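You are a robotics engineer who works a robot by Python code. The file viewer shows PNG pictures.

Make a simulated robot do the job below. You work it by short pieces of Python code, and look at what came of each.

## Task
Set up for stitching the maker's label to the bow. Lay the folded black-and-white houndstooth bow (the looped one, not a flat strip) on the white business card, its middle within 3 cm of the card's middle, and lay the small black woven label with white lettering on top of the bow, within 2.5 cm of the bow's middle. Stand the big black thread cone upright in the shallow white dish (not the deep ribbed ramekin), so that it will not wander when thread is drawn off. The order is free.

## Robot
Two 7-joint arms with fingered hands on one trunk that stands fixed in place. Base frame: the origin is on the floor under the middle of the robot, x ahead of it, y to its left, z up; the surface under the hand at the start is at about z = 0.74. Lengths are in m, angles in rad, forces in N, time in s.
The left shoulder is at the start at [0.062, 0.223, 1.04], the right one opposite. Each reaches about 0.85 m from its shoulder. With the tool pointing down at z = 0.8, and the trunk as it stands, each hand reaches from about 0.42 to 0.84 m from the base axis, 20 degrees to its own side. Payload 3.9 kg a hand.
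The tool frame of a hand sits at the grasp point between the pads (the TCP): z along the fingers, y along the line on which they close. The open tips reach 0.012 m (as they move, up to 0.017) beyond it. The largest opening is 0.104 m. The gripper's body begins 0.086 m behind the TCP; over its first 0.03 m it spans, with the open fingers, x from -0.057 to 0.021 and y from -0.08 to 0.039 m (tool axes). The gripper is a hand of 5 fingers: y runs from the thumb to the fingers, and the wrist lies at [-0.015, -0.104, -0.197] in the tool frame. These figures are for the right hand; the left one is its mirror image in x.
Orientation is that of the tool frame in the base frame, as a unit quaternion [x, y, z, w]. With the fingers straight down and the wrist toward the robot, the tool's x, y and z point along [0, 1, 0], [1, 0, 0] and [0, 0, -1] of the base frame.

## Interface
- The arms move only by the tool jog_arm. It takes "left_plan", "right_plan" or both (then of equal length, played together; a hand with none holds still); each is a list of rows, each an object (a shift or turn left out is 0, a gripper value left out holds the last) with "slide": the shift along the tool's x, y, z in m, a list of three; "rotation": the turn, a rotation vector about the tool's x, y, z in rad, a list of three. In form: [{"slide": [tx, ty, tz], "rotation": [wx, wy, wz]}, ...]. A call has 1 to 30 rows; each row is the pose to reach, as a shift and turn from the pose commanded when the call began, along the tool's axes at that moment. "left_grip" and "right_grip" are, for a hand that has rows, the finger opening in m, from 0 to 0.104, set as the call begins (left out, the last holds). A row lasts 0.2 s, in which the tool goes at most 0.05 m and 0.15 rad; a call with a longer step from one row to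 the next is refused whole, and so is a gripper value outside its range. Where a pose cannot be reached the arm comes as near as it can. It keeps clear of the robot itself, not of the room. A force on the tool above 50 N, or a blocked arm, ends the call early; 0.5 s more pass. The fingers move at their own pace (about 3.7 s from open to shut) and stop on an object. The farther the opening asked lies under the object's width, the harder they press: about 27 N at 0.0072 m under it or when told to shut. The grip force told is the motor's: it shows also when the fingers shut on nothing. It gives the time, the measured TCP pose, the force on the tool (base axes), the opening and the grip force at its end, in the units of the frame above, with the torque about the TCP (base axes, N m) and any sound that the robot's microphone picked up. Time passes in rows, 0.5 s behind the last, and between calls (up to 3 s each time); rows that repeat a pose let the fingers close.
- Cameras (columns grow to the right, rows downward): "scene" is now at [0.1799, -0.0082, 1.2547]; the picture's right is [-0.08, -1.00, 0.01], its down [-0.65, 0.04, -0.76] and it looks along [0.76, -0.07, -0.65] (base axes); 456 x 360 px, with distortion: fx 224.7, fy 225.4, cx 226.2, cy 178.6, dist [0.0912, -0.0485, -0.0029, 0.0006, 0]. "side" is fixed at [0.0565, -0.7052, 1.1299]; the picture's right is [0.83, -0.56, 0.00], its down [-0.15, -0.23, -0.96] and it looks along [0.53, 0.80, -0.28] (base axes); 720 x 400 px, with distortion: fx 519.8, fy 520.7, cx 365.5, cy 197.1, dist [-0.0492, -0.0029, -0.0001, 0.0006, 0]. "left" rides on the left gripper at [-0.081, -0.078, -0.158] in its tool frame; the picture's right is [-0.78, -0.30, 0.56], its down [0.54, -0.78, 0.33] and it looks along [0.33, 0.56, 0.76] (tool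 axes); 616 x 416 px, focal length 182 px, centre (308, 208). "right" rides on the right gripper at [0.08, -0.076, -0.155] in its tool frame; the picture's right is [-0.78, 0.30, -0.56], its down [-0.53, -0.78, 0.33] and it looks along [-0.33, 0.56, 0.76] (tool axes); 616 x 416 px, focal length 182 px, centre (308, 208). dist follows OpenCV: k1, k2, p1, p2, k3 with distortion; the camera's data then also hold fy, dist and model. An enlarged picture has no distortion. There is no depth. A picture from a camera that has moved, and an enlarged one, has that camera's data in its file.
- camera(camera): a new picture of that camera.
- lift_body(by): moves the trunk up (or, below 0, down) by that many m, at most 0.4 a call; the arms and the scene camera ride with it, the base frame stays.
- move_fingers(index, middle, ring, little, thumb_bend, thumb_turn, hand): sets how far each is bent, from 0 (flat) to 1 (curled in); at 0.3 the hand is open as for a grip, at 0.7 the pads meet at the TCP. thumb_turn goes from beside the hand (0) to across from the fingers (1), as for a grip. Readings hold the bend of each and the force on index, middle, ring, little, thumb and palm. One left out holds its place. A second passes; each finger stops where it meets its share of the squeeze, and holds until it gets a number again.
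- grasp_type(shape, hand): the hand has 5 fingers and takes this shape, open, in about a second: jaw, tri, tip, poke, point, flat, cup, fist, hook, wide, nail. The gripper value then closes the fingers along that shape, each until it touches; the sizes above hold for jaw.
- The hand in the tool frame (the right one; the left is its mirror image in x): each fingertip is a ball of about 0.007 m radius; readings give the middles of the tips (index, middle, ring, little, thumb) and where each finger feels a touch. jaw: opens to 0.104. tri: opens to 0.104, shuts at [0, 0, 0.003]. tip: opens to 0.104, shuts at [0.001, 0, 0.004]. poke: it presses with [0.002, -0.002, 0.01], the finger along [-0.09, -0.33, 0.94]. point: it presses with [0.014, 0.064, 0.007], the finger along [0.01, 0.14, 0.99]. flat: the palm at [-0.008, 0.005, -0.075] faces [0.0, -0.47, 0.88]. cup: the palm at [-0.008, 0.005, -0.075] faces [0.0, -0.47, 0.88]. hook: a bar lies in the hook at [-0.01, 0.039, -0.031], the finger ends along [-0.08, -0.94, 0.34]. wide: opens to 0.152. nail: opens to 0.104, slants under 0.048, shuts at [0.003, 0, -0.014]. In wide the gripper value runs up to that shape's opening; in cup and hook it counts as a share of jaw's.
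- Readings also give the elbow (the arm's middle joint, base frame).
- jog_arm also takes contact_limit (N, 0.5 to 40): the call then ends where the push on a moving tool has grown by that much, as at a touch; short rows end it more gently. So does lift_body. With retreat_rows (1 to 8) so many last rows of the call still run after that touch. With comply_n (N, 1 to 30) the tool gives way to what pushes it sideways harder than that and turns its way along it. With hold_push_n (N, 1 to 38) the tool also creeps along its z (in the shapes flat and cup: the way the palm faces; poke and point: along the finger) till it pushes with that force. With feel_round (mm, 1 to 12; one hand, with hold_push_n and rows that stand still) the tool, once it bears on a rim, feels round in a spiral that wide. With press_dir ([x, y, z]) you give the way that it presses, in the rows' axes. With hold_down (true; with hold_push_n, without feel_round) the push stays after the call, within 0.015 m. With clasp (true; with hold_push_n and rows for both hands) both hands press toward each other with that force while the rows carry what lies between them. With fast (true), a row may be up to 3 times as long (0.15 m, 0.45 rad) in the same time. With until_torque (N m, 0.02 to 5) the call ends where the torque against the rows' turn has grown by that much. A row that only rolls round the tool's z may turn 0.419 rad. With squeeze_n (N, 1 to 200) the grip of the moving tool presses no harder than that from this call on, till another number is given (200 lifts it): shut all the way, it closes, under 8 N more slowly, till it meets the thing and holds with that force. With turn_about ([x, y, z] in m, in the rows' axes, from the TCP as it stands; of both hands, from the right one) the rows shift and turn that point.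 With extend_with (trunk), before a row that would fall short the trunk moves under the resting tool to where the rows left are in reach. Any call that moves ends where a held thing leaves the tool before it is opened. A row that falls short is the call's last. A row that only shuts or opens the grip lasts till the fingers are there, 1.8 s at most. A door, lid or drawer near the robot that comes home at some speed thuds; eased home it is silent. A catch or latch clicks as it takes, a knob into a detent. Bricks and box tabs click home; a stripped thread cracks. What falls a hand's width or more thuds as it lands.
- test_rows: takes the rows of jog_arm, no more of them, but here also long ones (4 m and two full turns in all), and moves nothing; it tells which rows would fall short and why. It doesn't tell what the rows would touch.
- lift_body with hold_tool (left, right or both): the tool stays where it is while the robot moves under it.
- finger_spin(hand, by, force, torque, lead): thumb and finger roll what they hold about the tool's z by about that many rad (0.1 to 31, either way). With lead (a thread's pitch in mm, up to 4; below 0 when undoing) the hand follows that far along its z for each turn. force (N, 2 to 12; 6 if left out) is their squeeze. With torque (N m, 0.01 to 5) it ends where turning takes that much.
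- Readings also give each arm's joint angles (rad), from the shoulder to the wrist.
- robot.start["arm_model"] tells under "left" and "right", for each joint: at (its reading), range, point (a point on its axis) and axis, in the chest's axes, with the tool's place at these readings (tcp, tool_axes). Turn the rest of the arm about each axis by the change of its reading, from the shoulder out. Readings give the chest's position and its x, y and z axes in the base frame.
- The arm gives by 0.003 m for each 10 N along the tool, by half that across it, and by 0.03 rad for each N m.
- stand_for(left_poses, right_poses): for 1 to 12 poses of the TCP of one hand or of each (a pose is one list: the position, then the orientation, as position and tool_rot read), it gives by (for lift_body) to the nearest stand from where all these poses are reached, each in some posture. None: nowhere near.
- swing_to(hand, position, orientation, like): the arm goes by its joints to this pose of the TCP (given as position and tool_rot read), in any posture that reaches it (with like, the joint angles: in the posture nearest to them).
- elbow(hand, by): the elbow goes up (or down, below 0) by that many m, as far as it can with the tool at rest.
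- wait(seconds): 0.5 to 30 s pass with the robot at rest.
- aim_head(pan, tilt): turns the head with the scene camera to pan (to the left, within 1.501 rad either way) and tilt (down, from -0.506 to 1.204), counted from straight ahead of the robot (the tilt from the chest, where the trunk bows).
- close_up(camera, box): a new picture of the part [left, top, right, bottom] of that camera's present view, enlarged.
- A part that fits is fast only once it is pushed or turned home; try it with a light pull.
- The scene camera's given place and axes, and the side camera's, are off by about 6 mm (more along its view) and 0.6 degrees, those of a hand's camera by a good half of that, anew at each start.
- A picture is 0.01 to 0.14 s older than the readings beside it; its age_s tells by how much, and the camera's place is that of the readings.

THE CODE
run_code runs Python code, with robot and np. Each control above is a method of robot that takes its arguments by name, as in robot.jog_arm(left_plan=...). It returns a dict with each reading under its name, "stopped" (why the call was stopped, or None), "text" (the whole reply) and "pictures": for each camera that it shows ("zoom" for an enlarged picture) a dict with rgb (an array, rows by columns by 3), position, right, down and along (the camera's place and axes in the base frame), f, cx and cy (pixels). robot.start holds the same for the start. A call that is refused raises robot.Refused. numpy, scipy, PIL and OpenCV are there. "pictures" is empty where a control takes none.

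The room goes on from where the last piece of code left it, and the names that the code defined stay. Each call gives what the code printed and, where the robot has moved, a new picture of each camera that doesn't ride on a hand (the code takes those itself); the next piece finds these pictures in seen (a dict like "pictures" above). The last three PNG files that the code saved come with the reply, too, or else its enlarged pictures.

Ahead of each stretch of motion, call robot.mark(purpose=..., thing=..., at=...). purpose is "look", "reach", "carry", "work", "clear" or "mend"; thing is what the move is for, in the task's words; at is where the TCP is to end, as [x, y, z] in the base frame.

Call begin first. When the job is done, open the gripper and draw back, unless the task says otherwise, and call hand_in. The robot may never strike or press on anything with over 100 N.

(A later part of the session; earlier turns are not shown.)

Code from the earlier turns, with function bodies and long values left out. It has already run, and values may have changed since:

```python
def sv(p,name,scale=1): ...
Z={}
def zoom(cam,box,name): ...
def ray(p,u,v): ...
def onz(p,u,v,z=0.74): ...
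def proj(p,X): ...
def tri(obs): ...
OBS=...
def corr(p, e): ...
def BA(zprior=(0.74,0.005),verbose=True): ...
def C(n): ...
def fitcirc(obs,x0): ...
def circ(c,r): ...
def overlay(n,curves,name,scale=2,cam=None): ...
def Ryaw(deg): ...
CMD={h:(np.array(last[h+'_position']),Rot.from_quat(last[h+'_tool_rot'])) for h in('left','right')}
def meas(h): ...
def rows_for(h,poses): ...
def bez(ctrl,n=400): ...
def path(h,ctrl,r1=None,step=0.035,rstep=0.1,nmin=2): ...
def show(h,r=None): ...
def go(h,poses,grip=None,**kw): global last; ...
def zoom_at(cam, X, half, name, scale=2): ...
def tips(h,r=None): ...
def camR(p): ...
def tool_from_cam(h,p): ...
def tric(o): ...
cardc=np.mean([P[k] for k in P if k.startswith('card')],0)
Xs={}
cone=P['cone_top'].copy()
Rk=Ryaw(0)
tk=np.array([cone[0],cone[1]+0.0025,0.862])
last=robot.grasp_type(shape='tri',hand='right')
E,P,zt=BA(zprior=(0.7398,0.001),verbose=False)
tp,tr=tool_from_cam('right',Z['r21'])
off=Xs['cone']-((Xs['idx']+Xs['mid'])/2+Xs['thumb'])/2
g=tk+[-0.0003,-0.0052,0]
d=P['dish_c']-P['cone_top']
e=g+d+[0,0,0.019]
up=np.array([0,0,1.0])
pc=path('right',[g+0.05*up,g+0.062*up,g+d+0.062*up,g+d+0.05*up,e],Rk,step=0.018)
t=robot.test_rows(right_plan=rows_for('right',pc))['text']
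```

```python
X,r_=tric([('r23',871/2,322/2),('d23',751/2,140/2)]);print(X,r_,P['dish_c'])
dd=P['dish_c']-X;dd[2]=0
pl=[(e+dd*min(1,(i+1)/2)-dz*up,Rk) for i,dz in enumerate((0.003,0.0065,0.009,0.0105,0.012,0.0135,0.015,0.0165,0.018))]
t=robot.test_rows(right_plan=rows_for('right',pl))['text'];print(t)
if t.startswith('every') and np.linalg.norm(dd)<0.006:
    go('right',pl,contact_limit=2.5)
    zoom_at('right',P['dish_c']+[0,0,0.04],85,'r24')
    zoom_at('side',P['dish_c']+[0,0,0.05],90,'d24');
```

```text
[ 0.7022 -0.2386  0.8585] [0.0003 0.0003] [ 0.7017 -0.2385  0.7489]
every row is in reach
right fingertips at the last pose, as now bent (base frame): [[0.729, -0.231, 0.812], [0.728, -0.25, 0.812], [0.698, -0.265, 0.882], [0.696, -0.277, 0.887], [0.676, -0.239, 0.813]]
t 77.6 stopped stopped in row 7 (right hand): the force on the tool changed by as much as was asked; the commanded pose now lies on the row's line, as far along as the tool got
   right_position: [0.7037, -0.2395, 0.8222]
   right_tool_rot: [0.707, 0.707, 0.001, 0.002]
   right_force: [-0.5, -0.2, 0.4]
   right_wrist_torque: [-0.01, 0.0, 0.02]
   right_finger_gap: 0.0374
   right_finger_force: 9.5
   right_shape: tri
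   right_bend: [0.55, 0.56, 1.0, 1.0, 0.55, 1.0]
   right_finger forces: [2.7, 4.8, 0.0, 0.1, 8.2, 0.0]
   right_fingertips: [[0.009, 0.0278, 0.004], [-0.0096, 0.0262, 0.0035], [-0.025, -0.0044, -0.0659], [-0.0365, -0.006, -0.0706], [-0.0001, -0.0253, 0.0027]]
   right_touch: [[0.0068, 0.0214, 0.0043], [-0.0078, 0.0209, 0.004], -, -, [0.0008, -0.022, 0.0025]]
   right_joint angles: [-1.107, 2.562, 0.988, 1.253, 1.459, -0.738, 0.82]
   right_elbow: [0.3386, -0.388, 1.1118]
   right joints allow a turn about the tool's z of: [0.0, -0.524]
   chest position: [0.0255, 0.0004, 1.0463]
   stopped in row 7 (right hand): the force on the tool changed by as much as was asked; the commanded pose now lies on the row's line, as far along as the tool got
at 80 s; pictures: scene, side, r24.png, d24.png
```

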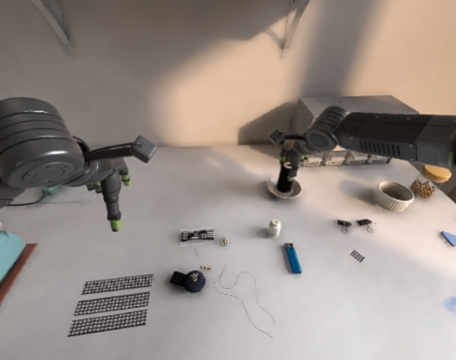

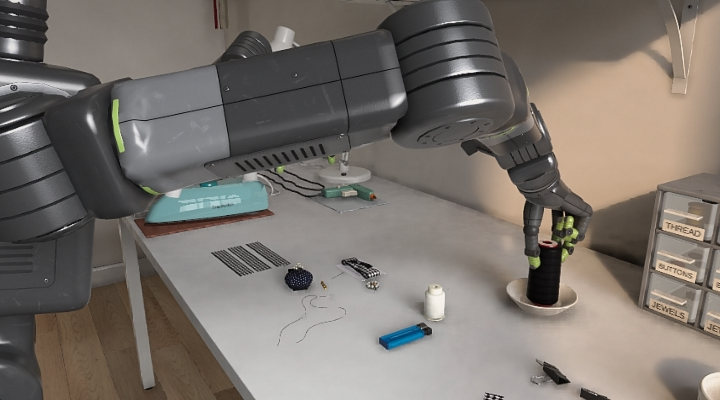

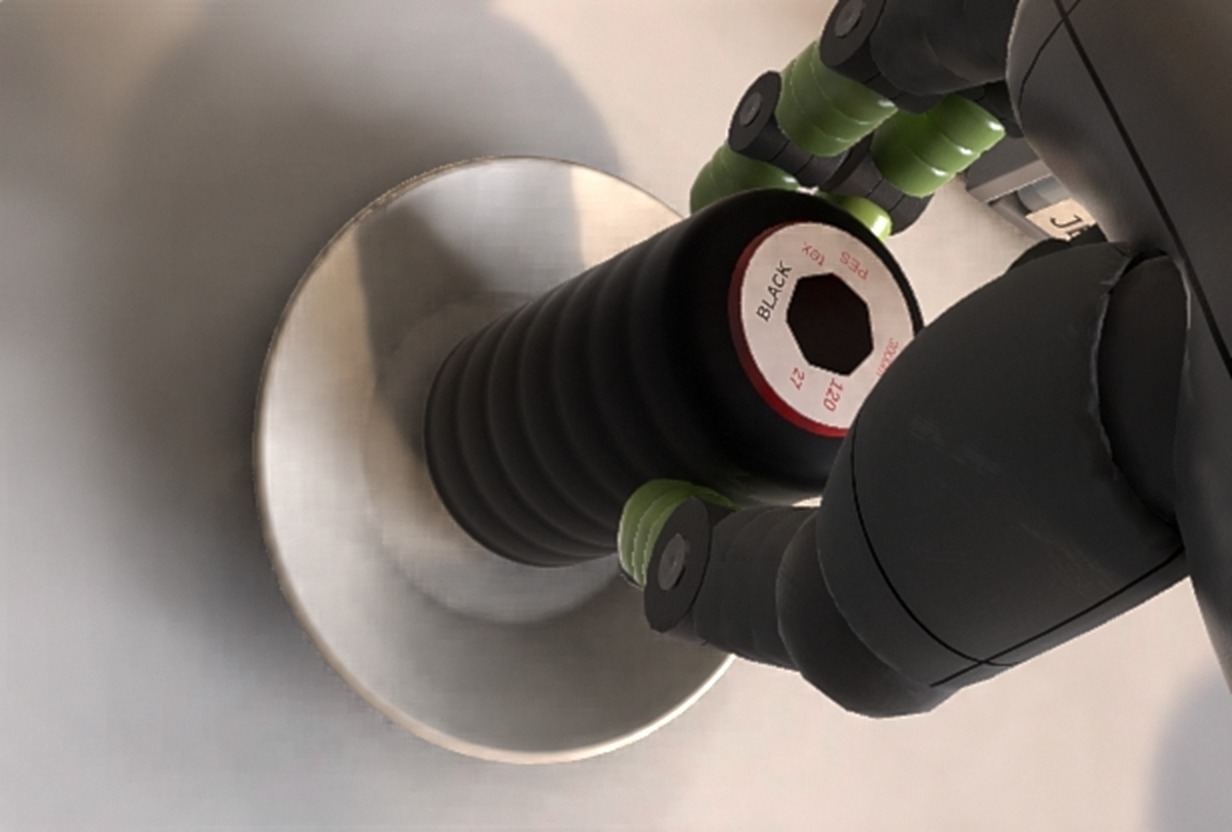

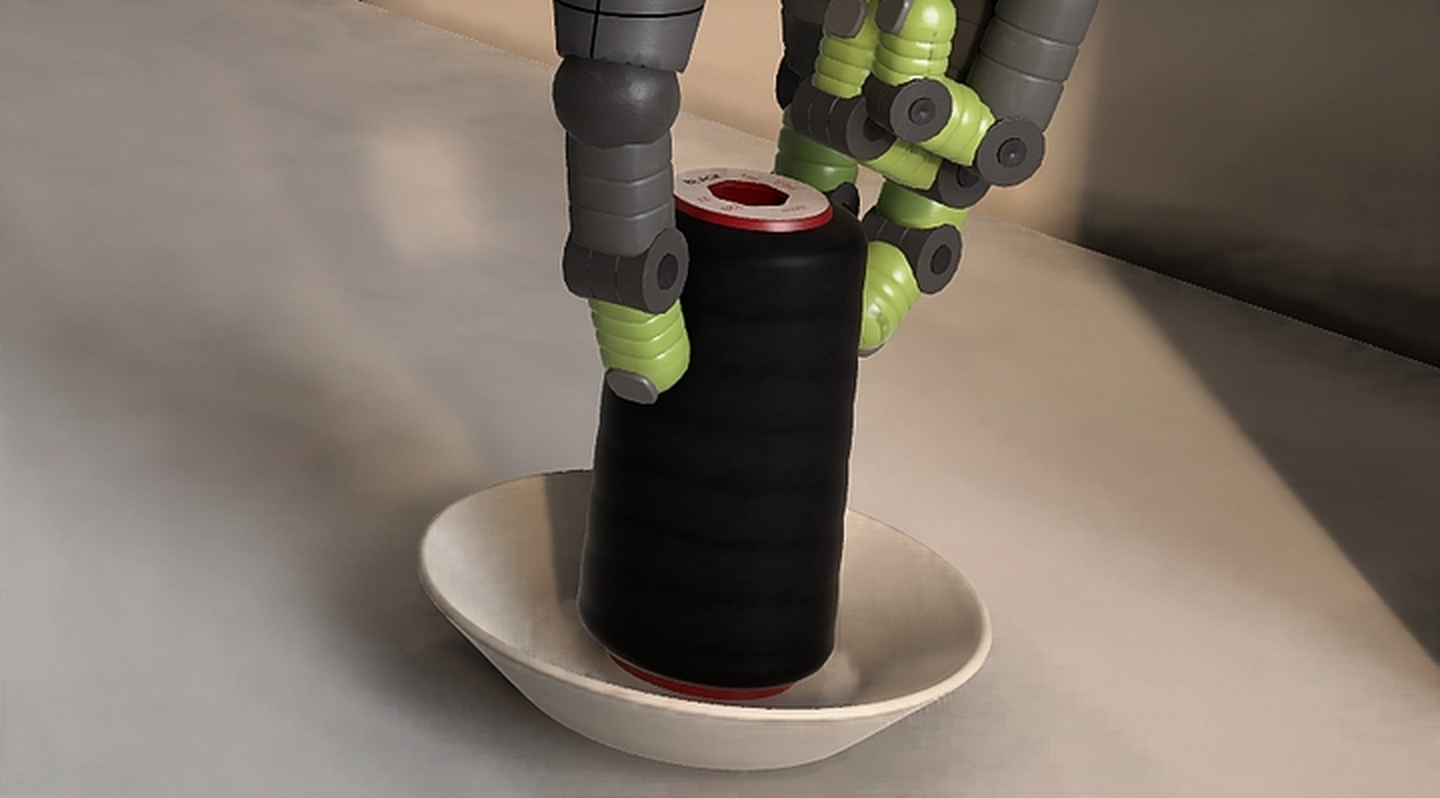

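```python
p0=CMD['right'][0].copy(); home=np.array([0.55,-0.27,0.97])
pr=path('right',[p0+0.08*up,p0+0.12*up,[0.66,-0.248,0.965],home],Rk,step=0.035)
print(np.array([p-p0 for p,r in pr])[:,[0,2]].T)
t=robot.test_rows(right_plan=rows_for('right',pr))['text'];print(t)
robot.mark(purpose='clear',thing='black thread cone',at=[float(a) for a in home])
go('right',[CMD['right']],grip=0.08)
if t.startswith('every') and last['right_finger_gap']>0.07:
    go('right',pr,grip=0.104)
zoom_at('side',P['dish_c']+[0,0,0.05],90,'d25')
zoom_at('scene',[0.544,0.038,0.75],38,'s26')
zoom_at('side',[0.544,0.038,0.75],40,'d26');
```

```text
[[-0.     -0.     -0.0005 -0.0027 -0.0111 -0.0314 -0.0596 -0.0883 -0.1142
  -0.1349 -0.1487 -0.1537]
 [ 0.0051  0.0192  0.0404  0.0669  0.0958  0.1198  0.1337  0.141   0.1448
   0.1467  0.1476  0.1478]]
every row is in reach
right fingertips at the last pose, as now bent (base frame): [[0.574, -0.261, 0.966], [0.573, -0.278, 0.966], [0.543, -0.295, 1.036], [0.541, -0.307, 1.041], [0.521, -0.269, 0.967]]
t 84.5 stopped None
   right_position: [0.7018, -0.2395, 0.8218]
   right_tool_rot: [0.707, 0.707, 0.001, 0.002]
   right_force: [1.0, -0.1, 0.2]
   right_mean force: [0.23, -0.22, -0.15]
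   right_wrist_torque: [0.0, -0.01, -0.01]
   right_finger_gap: 0.08
   right_finger_force: 0.0
   right_shape: tri
   right_bend: [0.39, 0.39, 0.95, 0.97, 0.4, 0.98]
   right_finger forces: [0.0, 0.0, 0.0, 0.1, 0.0, 0.1]
   right_fingertips: [[0.0088, 0.0463, 0.0054], [-0.0073, 0.0472, 0.0035], [-0.0245, -0.0071, -0.0553], [-0.0367, -0.008, -0.0633], [-0.0006, -0.0484, 0.0025]]
   right_joint angles: [-1.105, 2.56, 0.986, 1.258, 1.456, -0.738, 0.824]
   right_elbow: [0.3367, -0.3873, 1.1096]
   right joints allow a turn about the tool's z of: [0.0, -0.524]
   chest position: [0.0255, 0.0005, 1.0464]
t 87.7 stopped None
   right_position: [0.5473, -0.2716, 0.9709]
   right_tool_rot: [0.708, 0.706, 0.002, 0.002]
   right_force: [-0.4, 0.2, 0.5]
   right_wrist_torque: [0.0, -0.03, 0.01]
   right_finger_gap: 0.0985
   right_finger_force: 0.1
   right_shape: tri
   right_bend: [0.31, 0.3, 0.95, 0.96, 0.33, 0.97]
   right_finger forces: [0.0, 0.0, 0.1, 0.0, 0.0, 0.0]
   right_fingertips: [[0.0087, 0.0564, 0.0031], [-0.0079, 0.0591, 0.0037], [-0.0245, -0.0071, -0.0553], [-0.036, -0.0076, -0.062], [-0.0003, -0.0583, 0.002]]
   right_joint angles: [-0.632, 2.162, 1.016, 1.88, 1.477, -1.108, 0.908]
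   right_elbow: [0.2119, -0.4838, 1.1675]
   right joints allow a turn about the tool's z of: [1.396, -2.269]
   chest position: [0.0257, -0.001, 1.0463]
at 92 s; pictures: scene, side, d25.png, s26.png, d26.png
```

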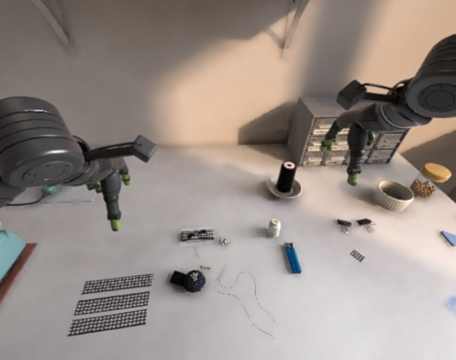

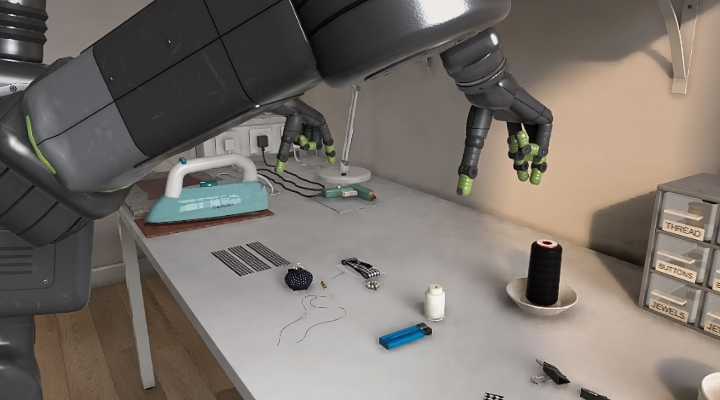

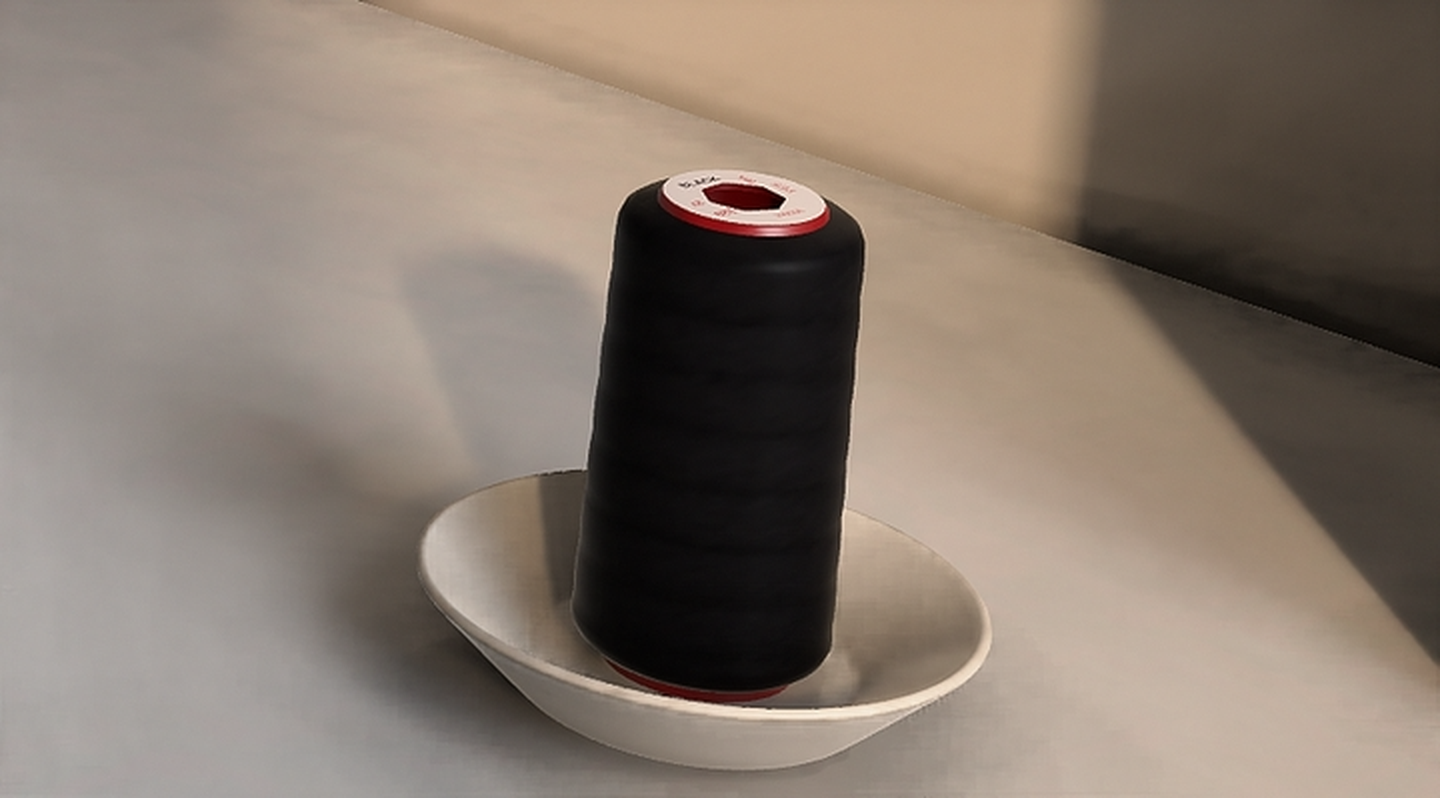

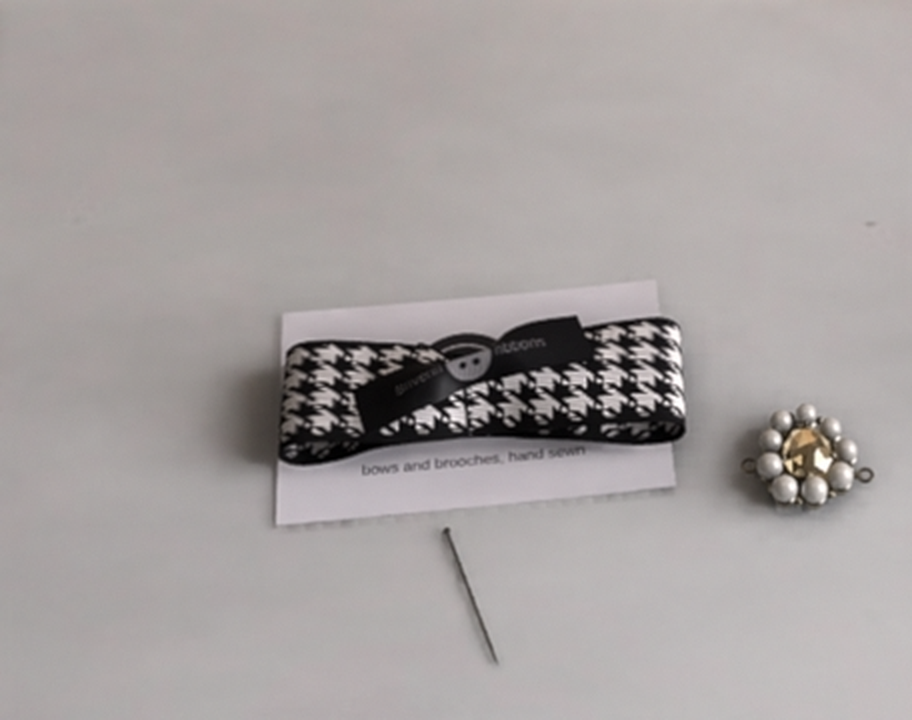

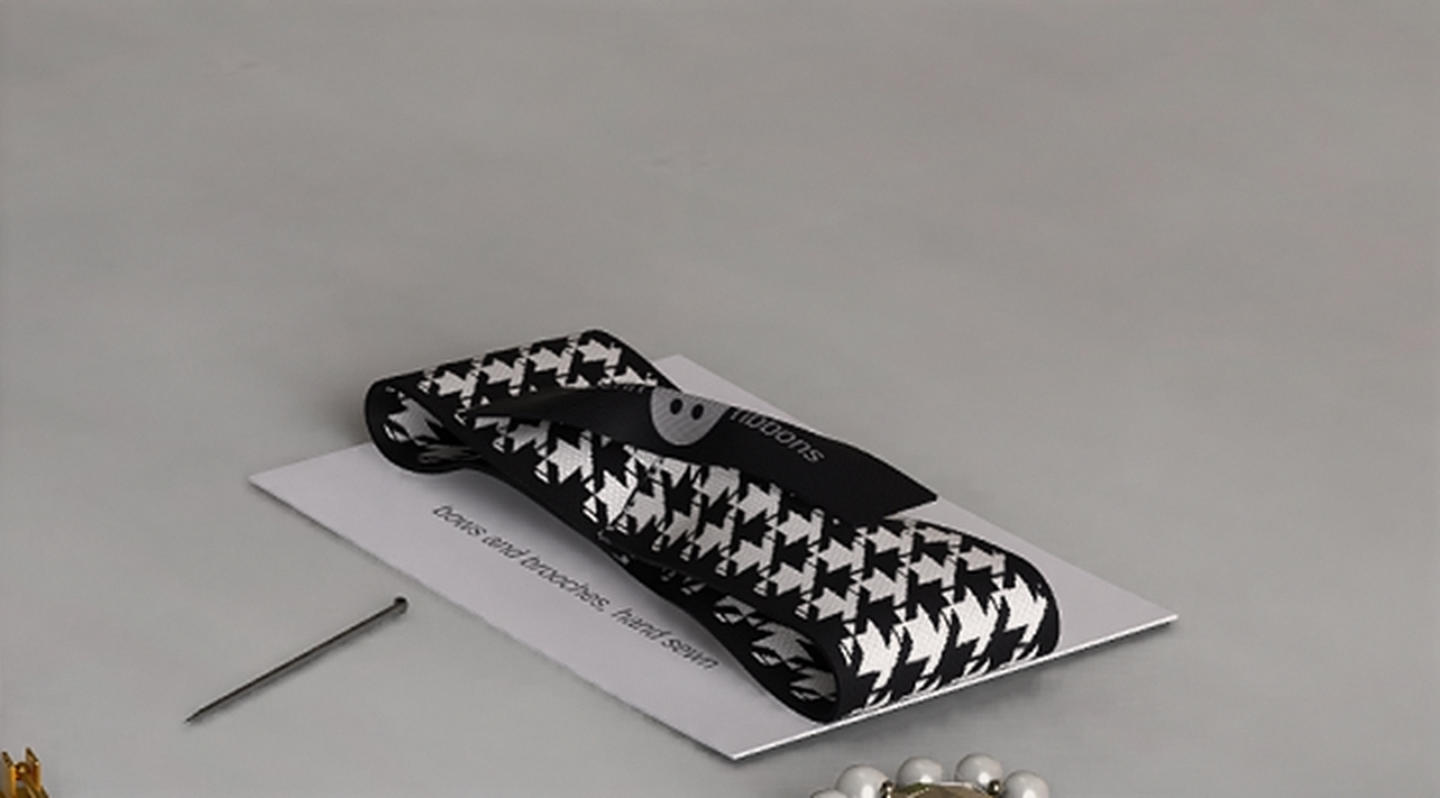

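```python
def T2(a,b): return tric([('s26',a[0]/2,a[1]/2),('d26',b[0]/2,b[1]/2)])[0]
cs=[T2((276,524),(249,479)),T2((283,312),(679,354)),T2((655,279),(1178,616)),T2((676,486),(735,759))]
cd=np.mean(cs,0)
bw=np.mean([T2((676,320),(1044,571)),T2((684,420),(834,646)),T2((290,345),(594,331)),T2((281,442),(377,384))],0)
lb=T2((468,355),(686,397))
print('card',cd,'bow',bw,'label',lb)
print('bow-card',np.linalg.norm((bw-cd)[:2]),'label-bow',np.linalg.norm((lb-bw)[:2]),lb[2]-bw[2],'card shift',np.linalg.norm((cd-cardc)[:2]))
a=cs[0]-cs[3];b=P['card_NL']-P['card_NR'];print('card turn',np.degrees(np.arctan2(a[1],a[0])-np.arctan2(b[1],b[0])))
print('cone top',onz(C('d25'),744/2,197/2,0.8466),P['dish_c'])
zoom_at('right',P['dish_c']+[0,0,0.04],60,'r27')
zoom_at('left',[0.544,0.038,0.75],55,'l27');
```

```text
card [0.5458 0.0392 0.7409] bow [0.5438 0.0365 0.7497] label [0.544  0.0393 0.7579]
bow-card 0.0034354447130951317 label-bow 0.002854742147698942 0.008186939188493114 card shift 0.002073975145234632
card turn 4.344928875031385
cone top [ 0.702  -0.2382  0.8466] [ 0.7017 -0.2385  0.7489]
at 96 s; pictures: r27.png, l27.png
```

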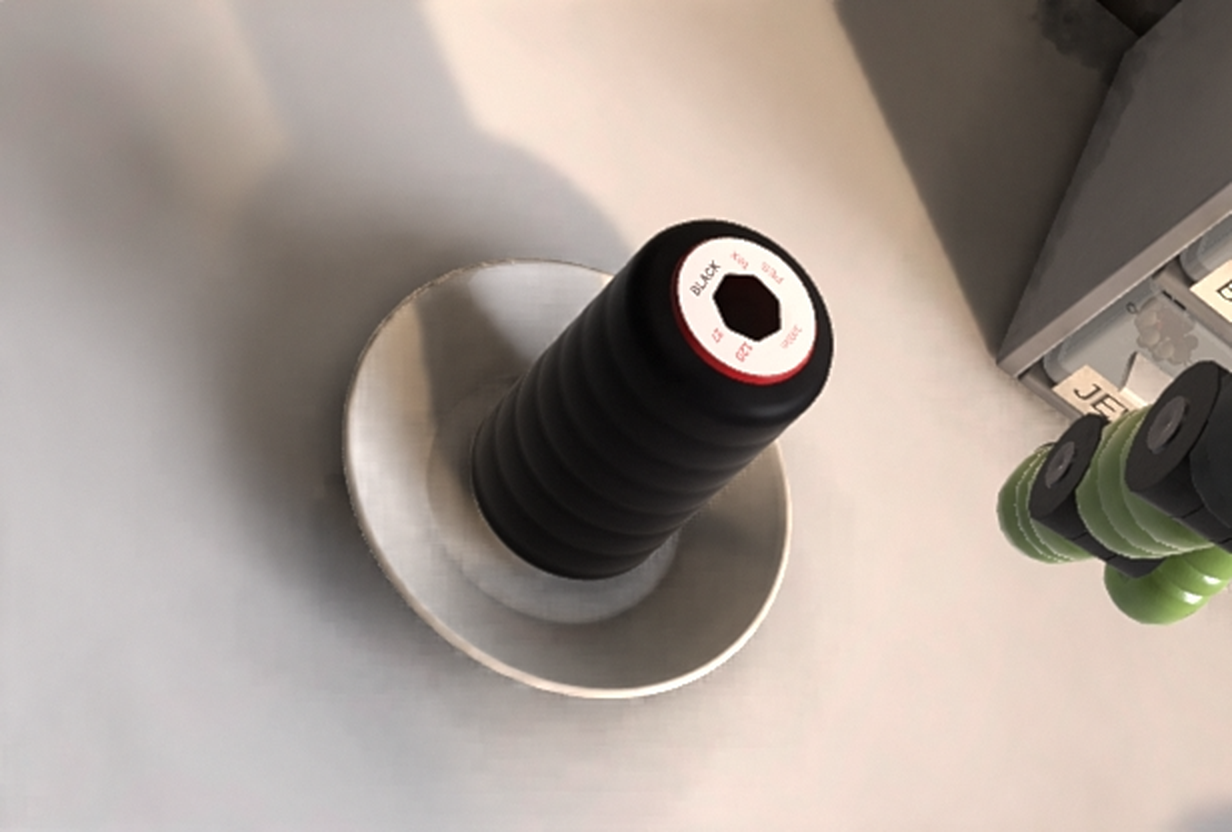

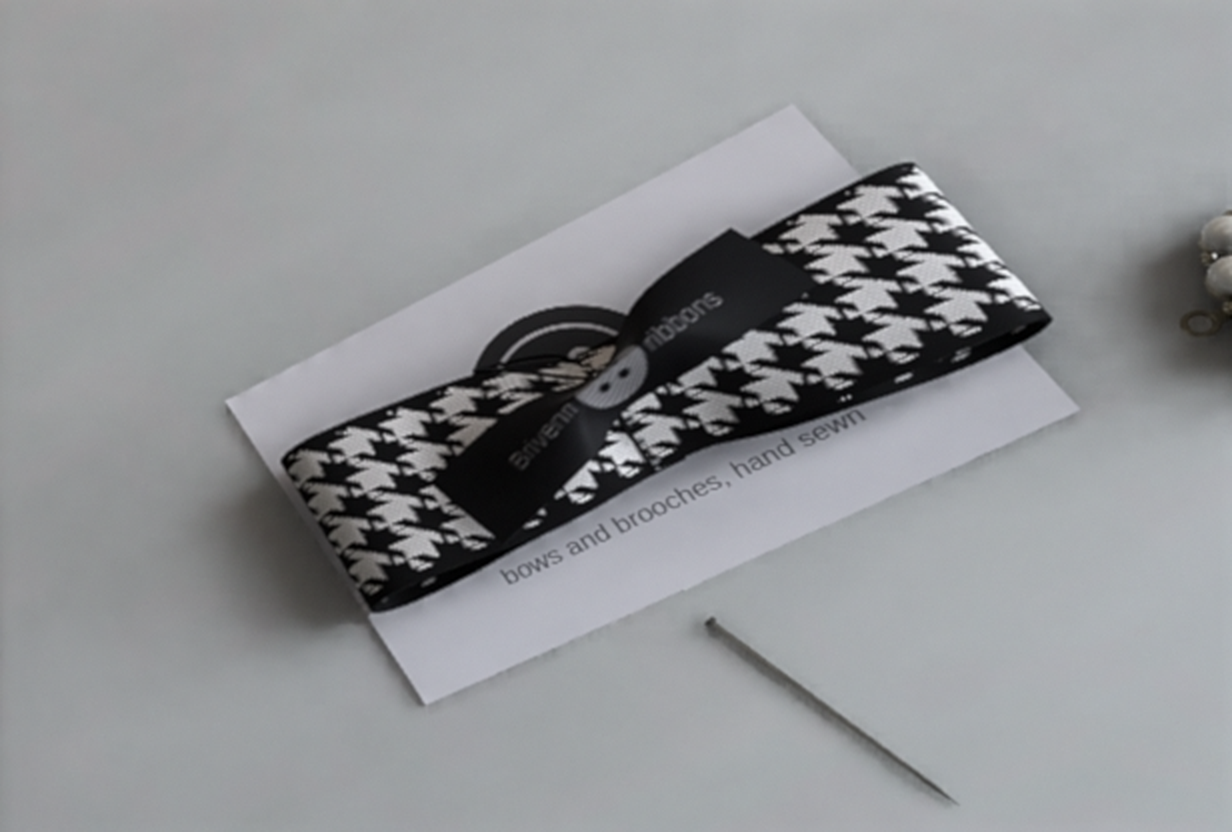

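Request:
hand_in()

```text
Handed in.
```

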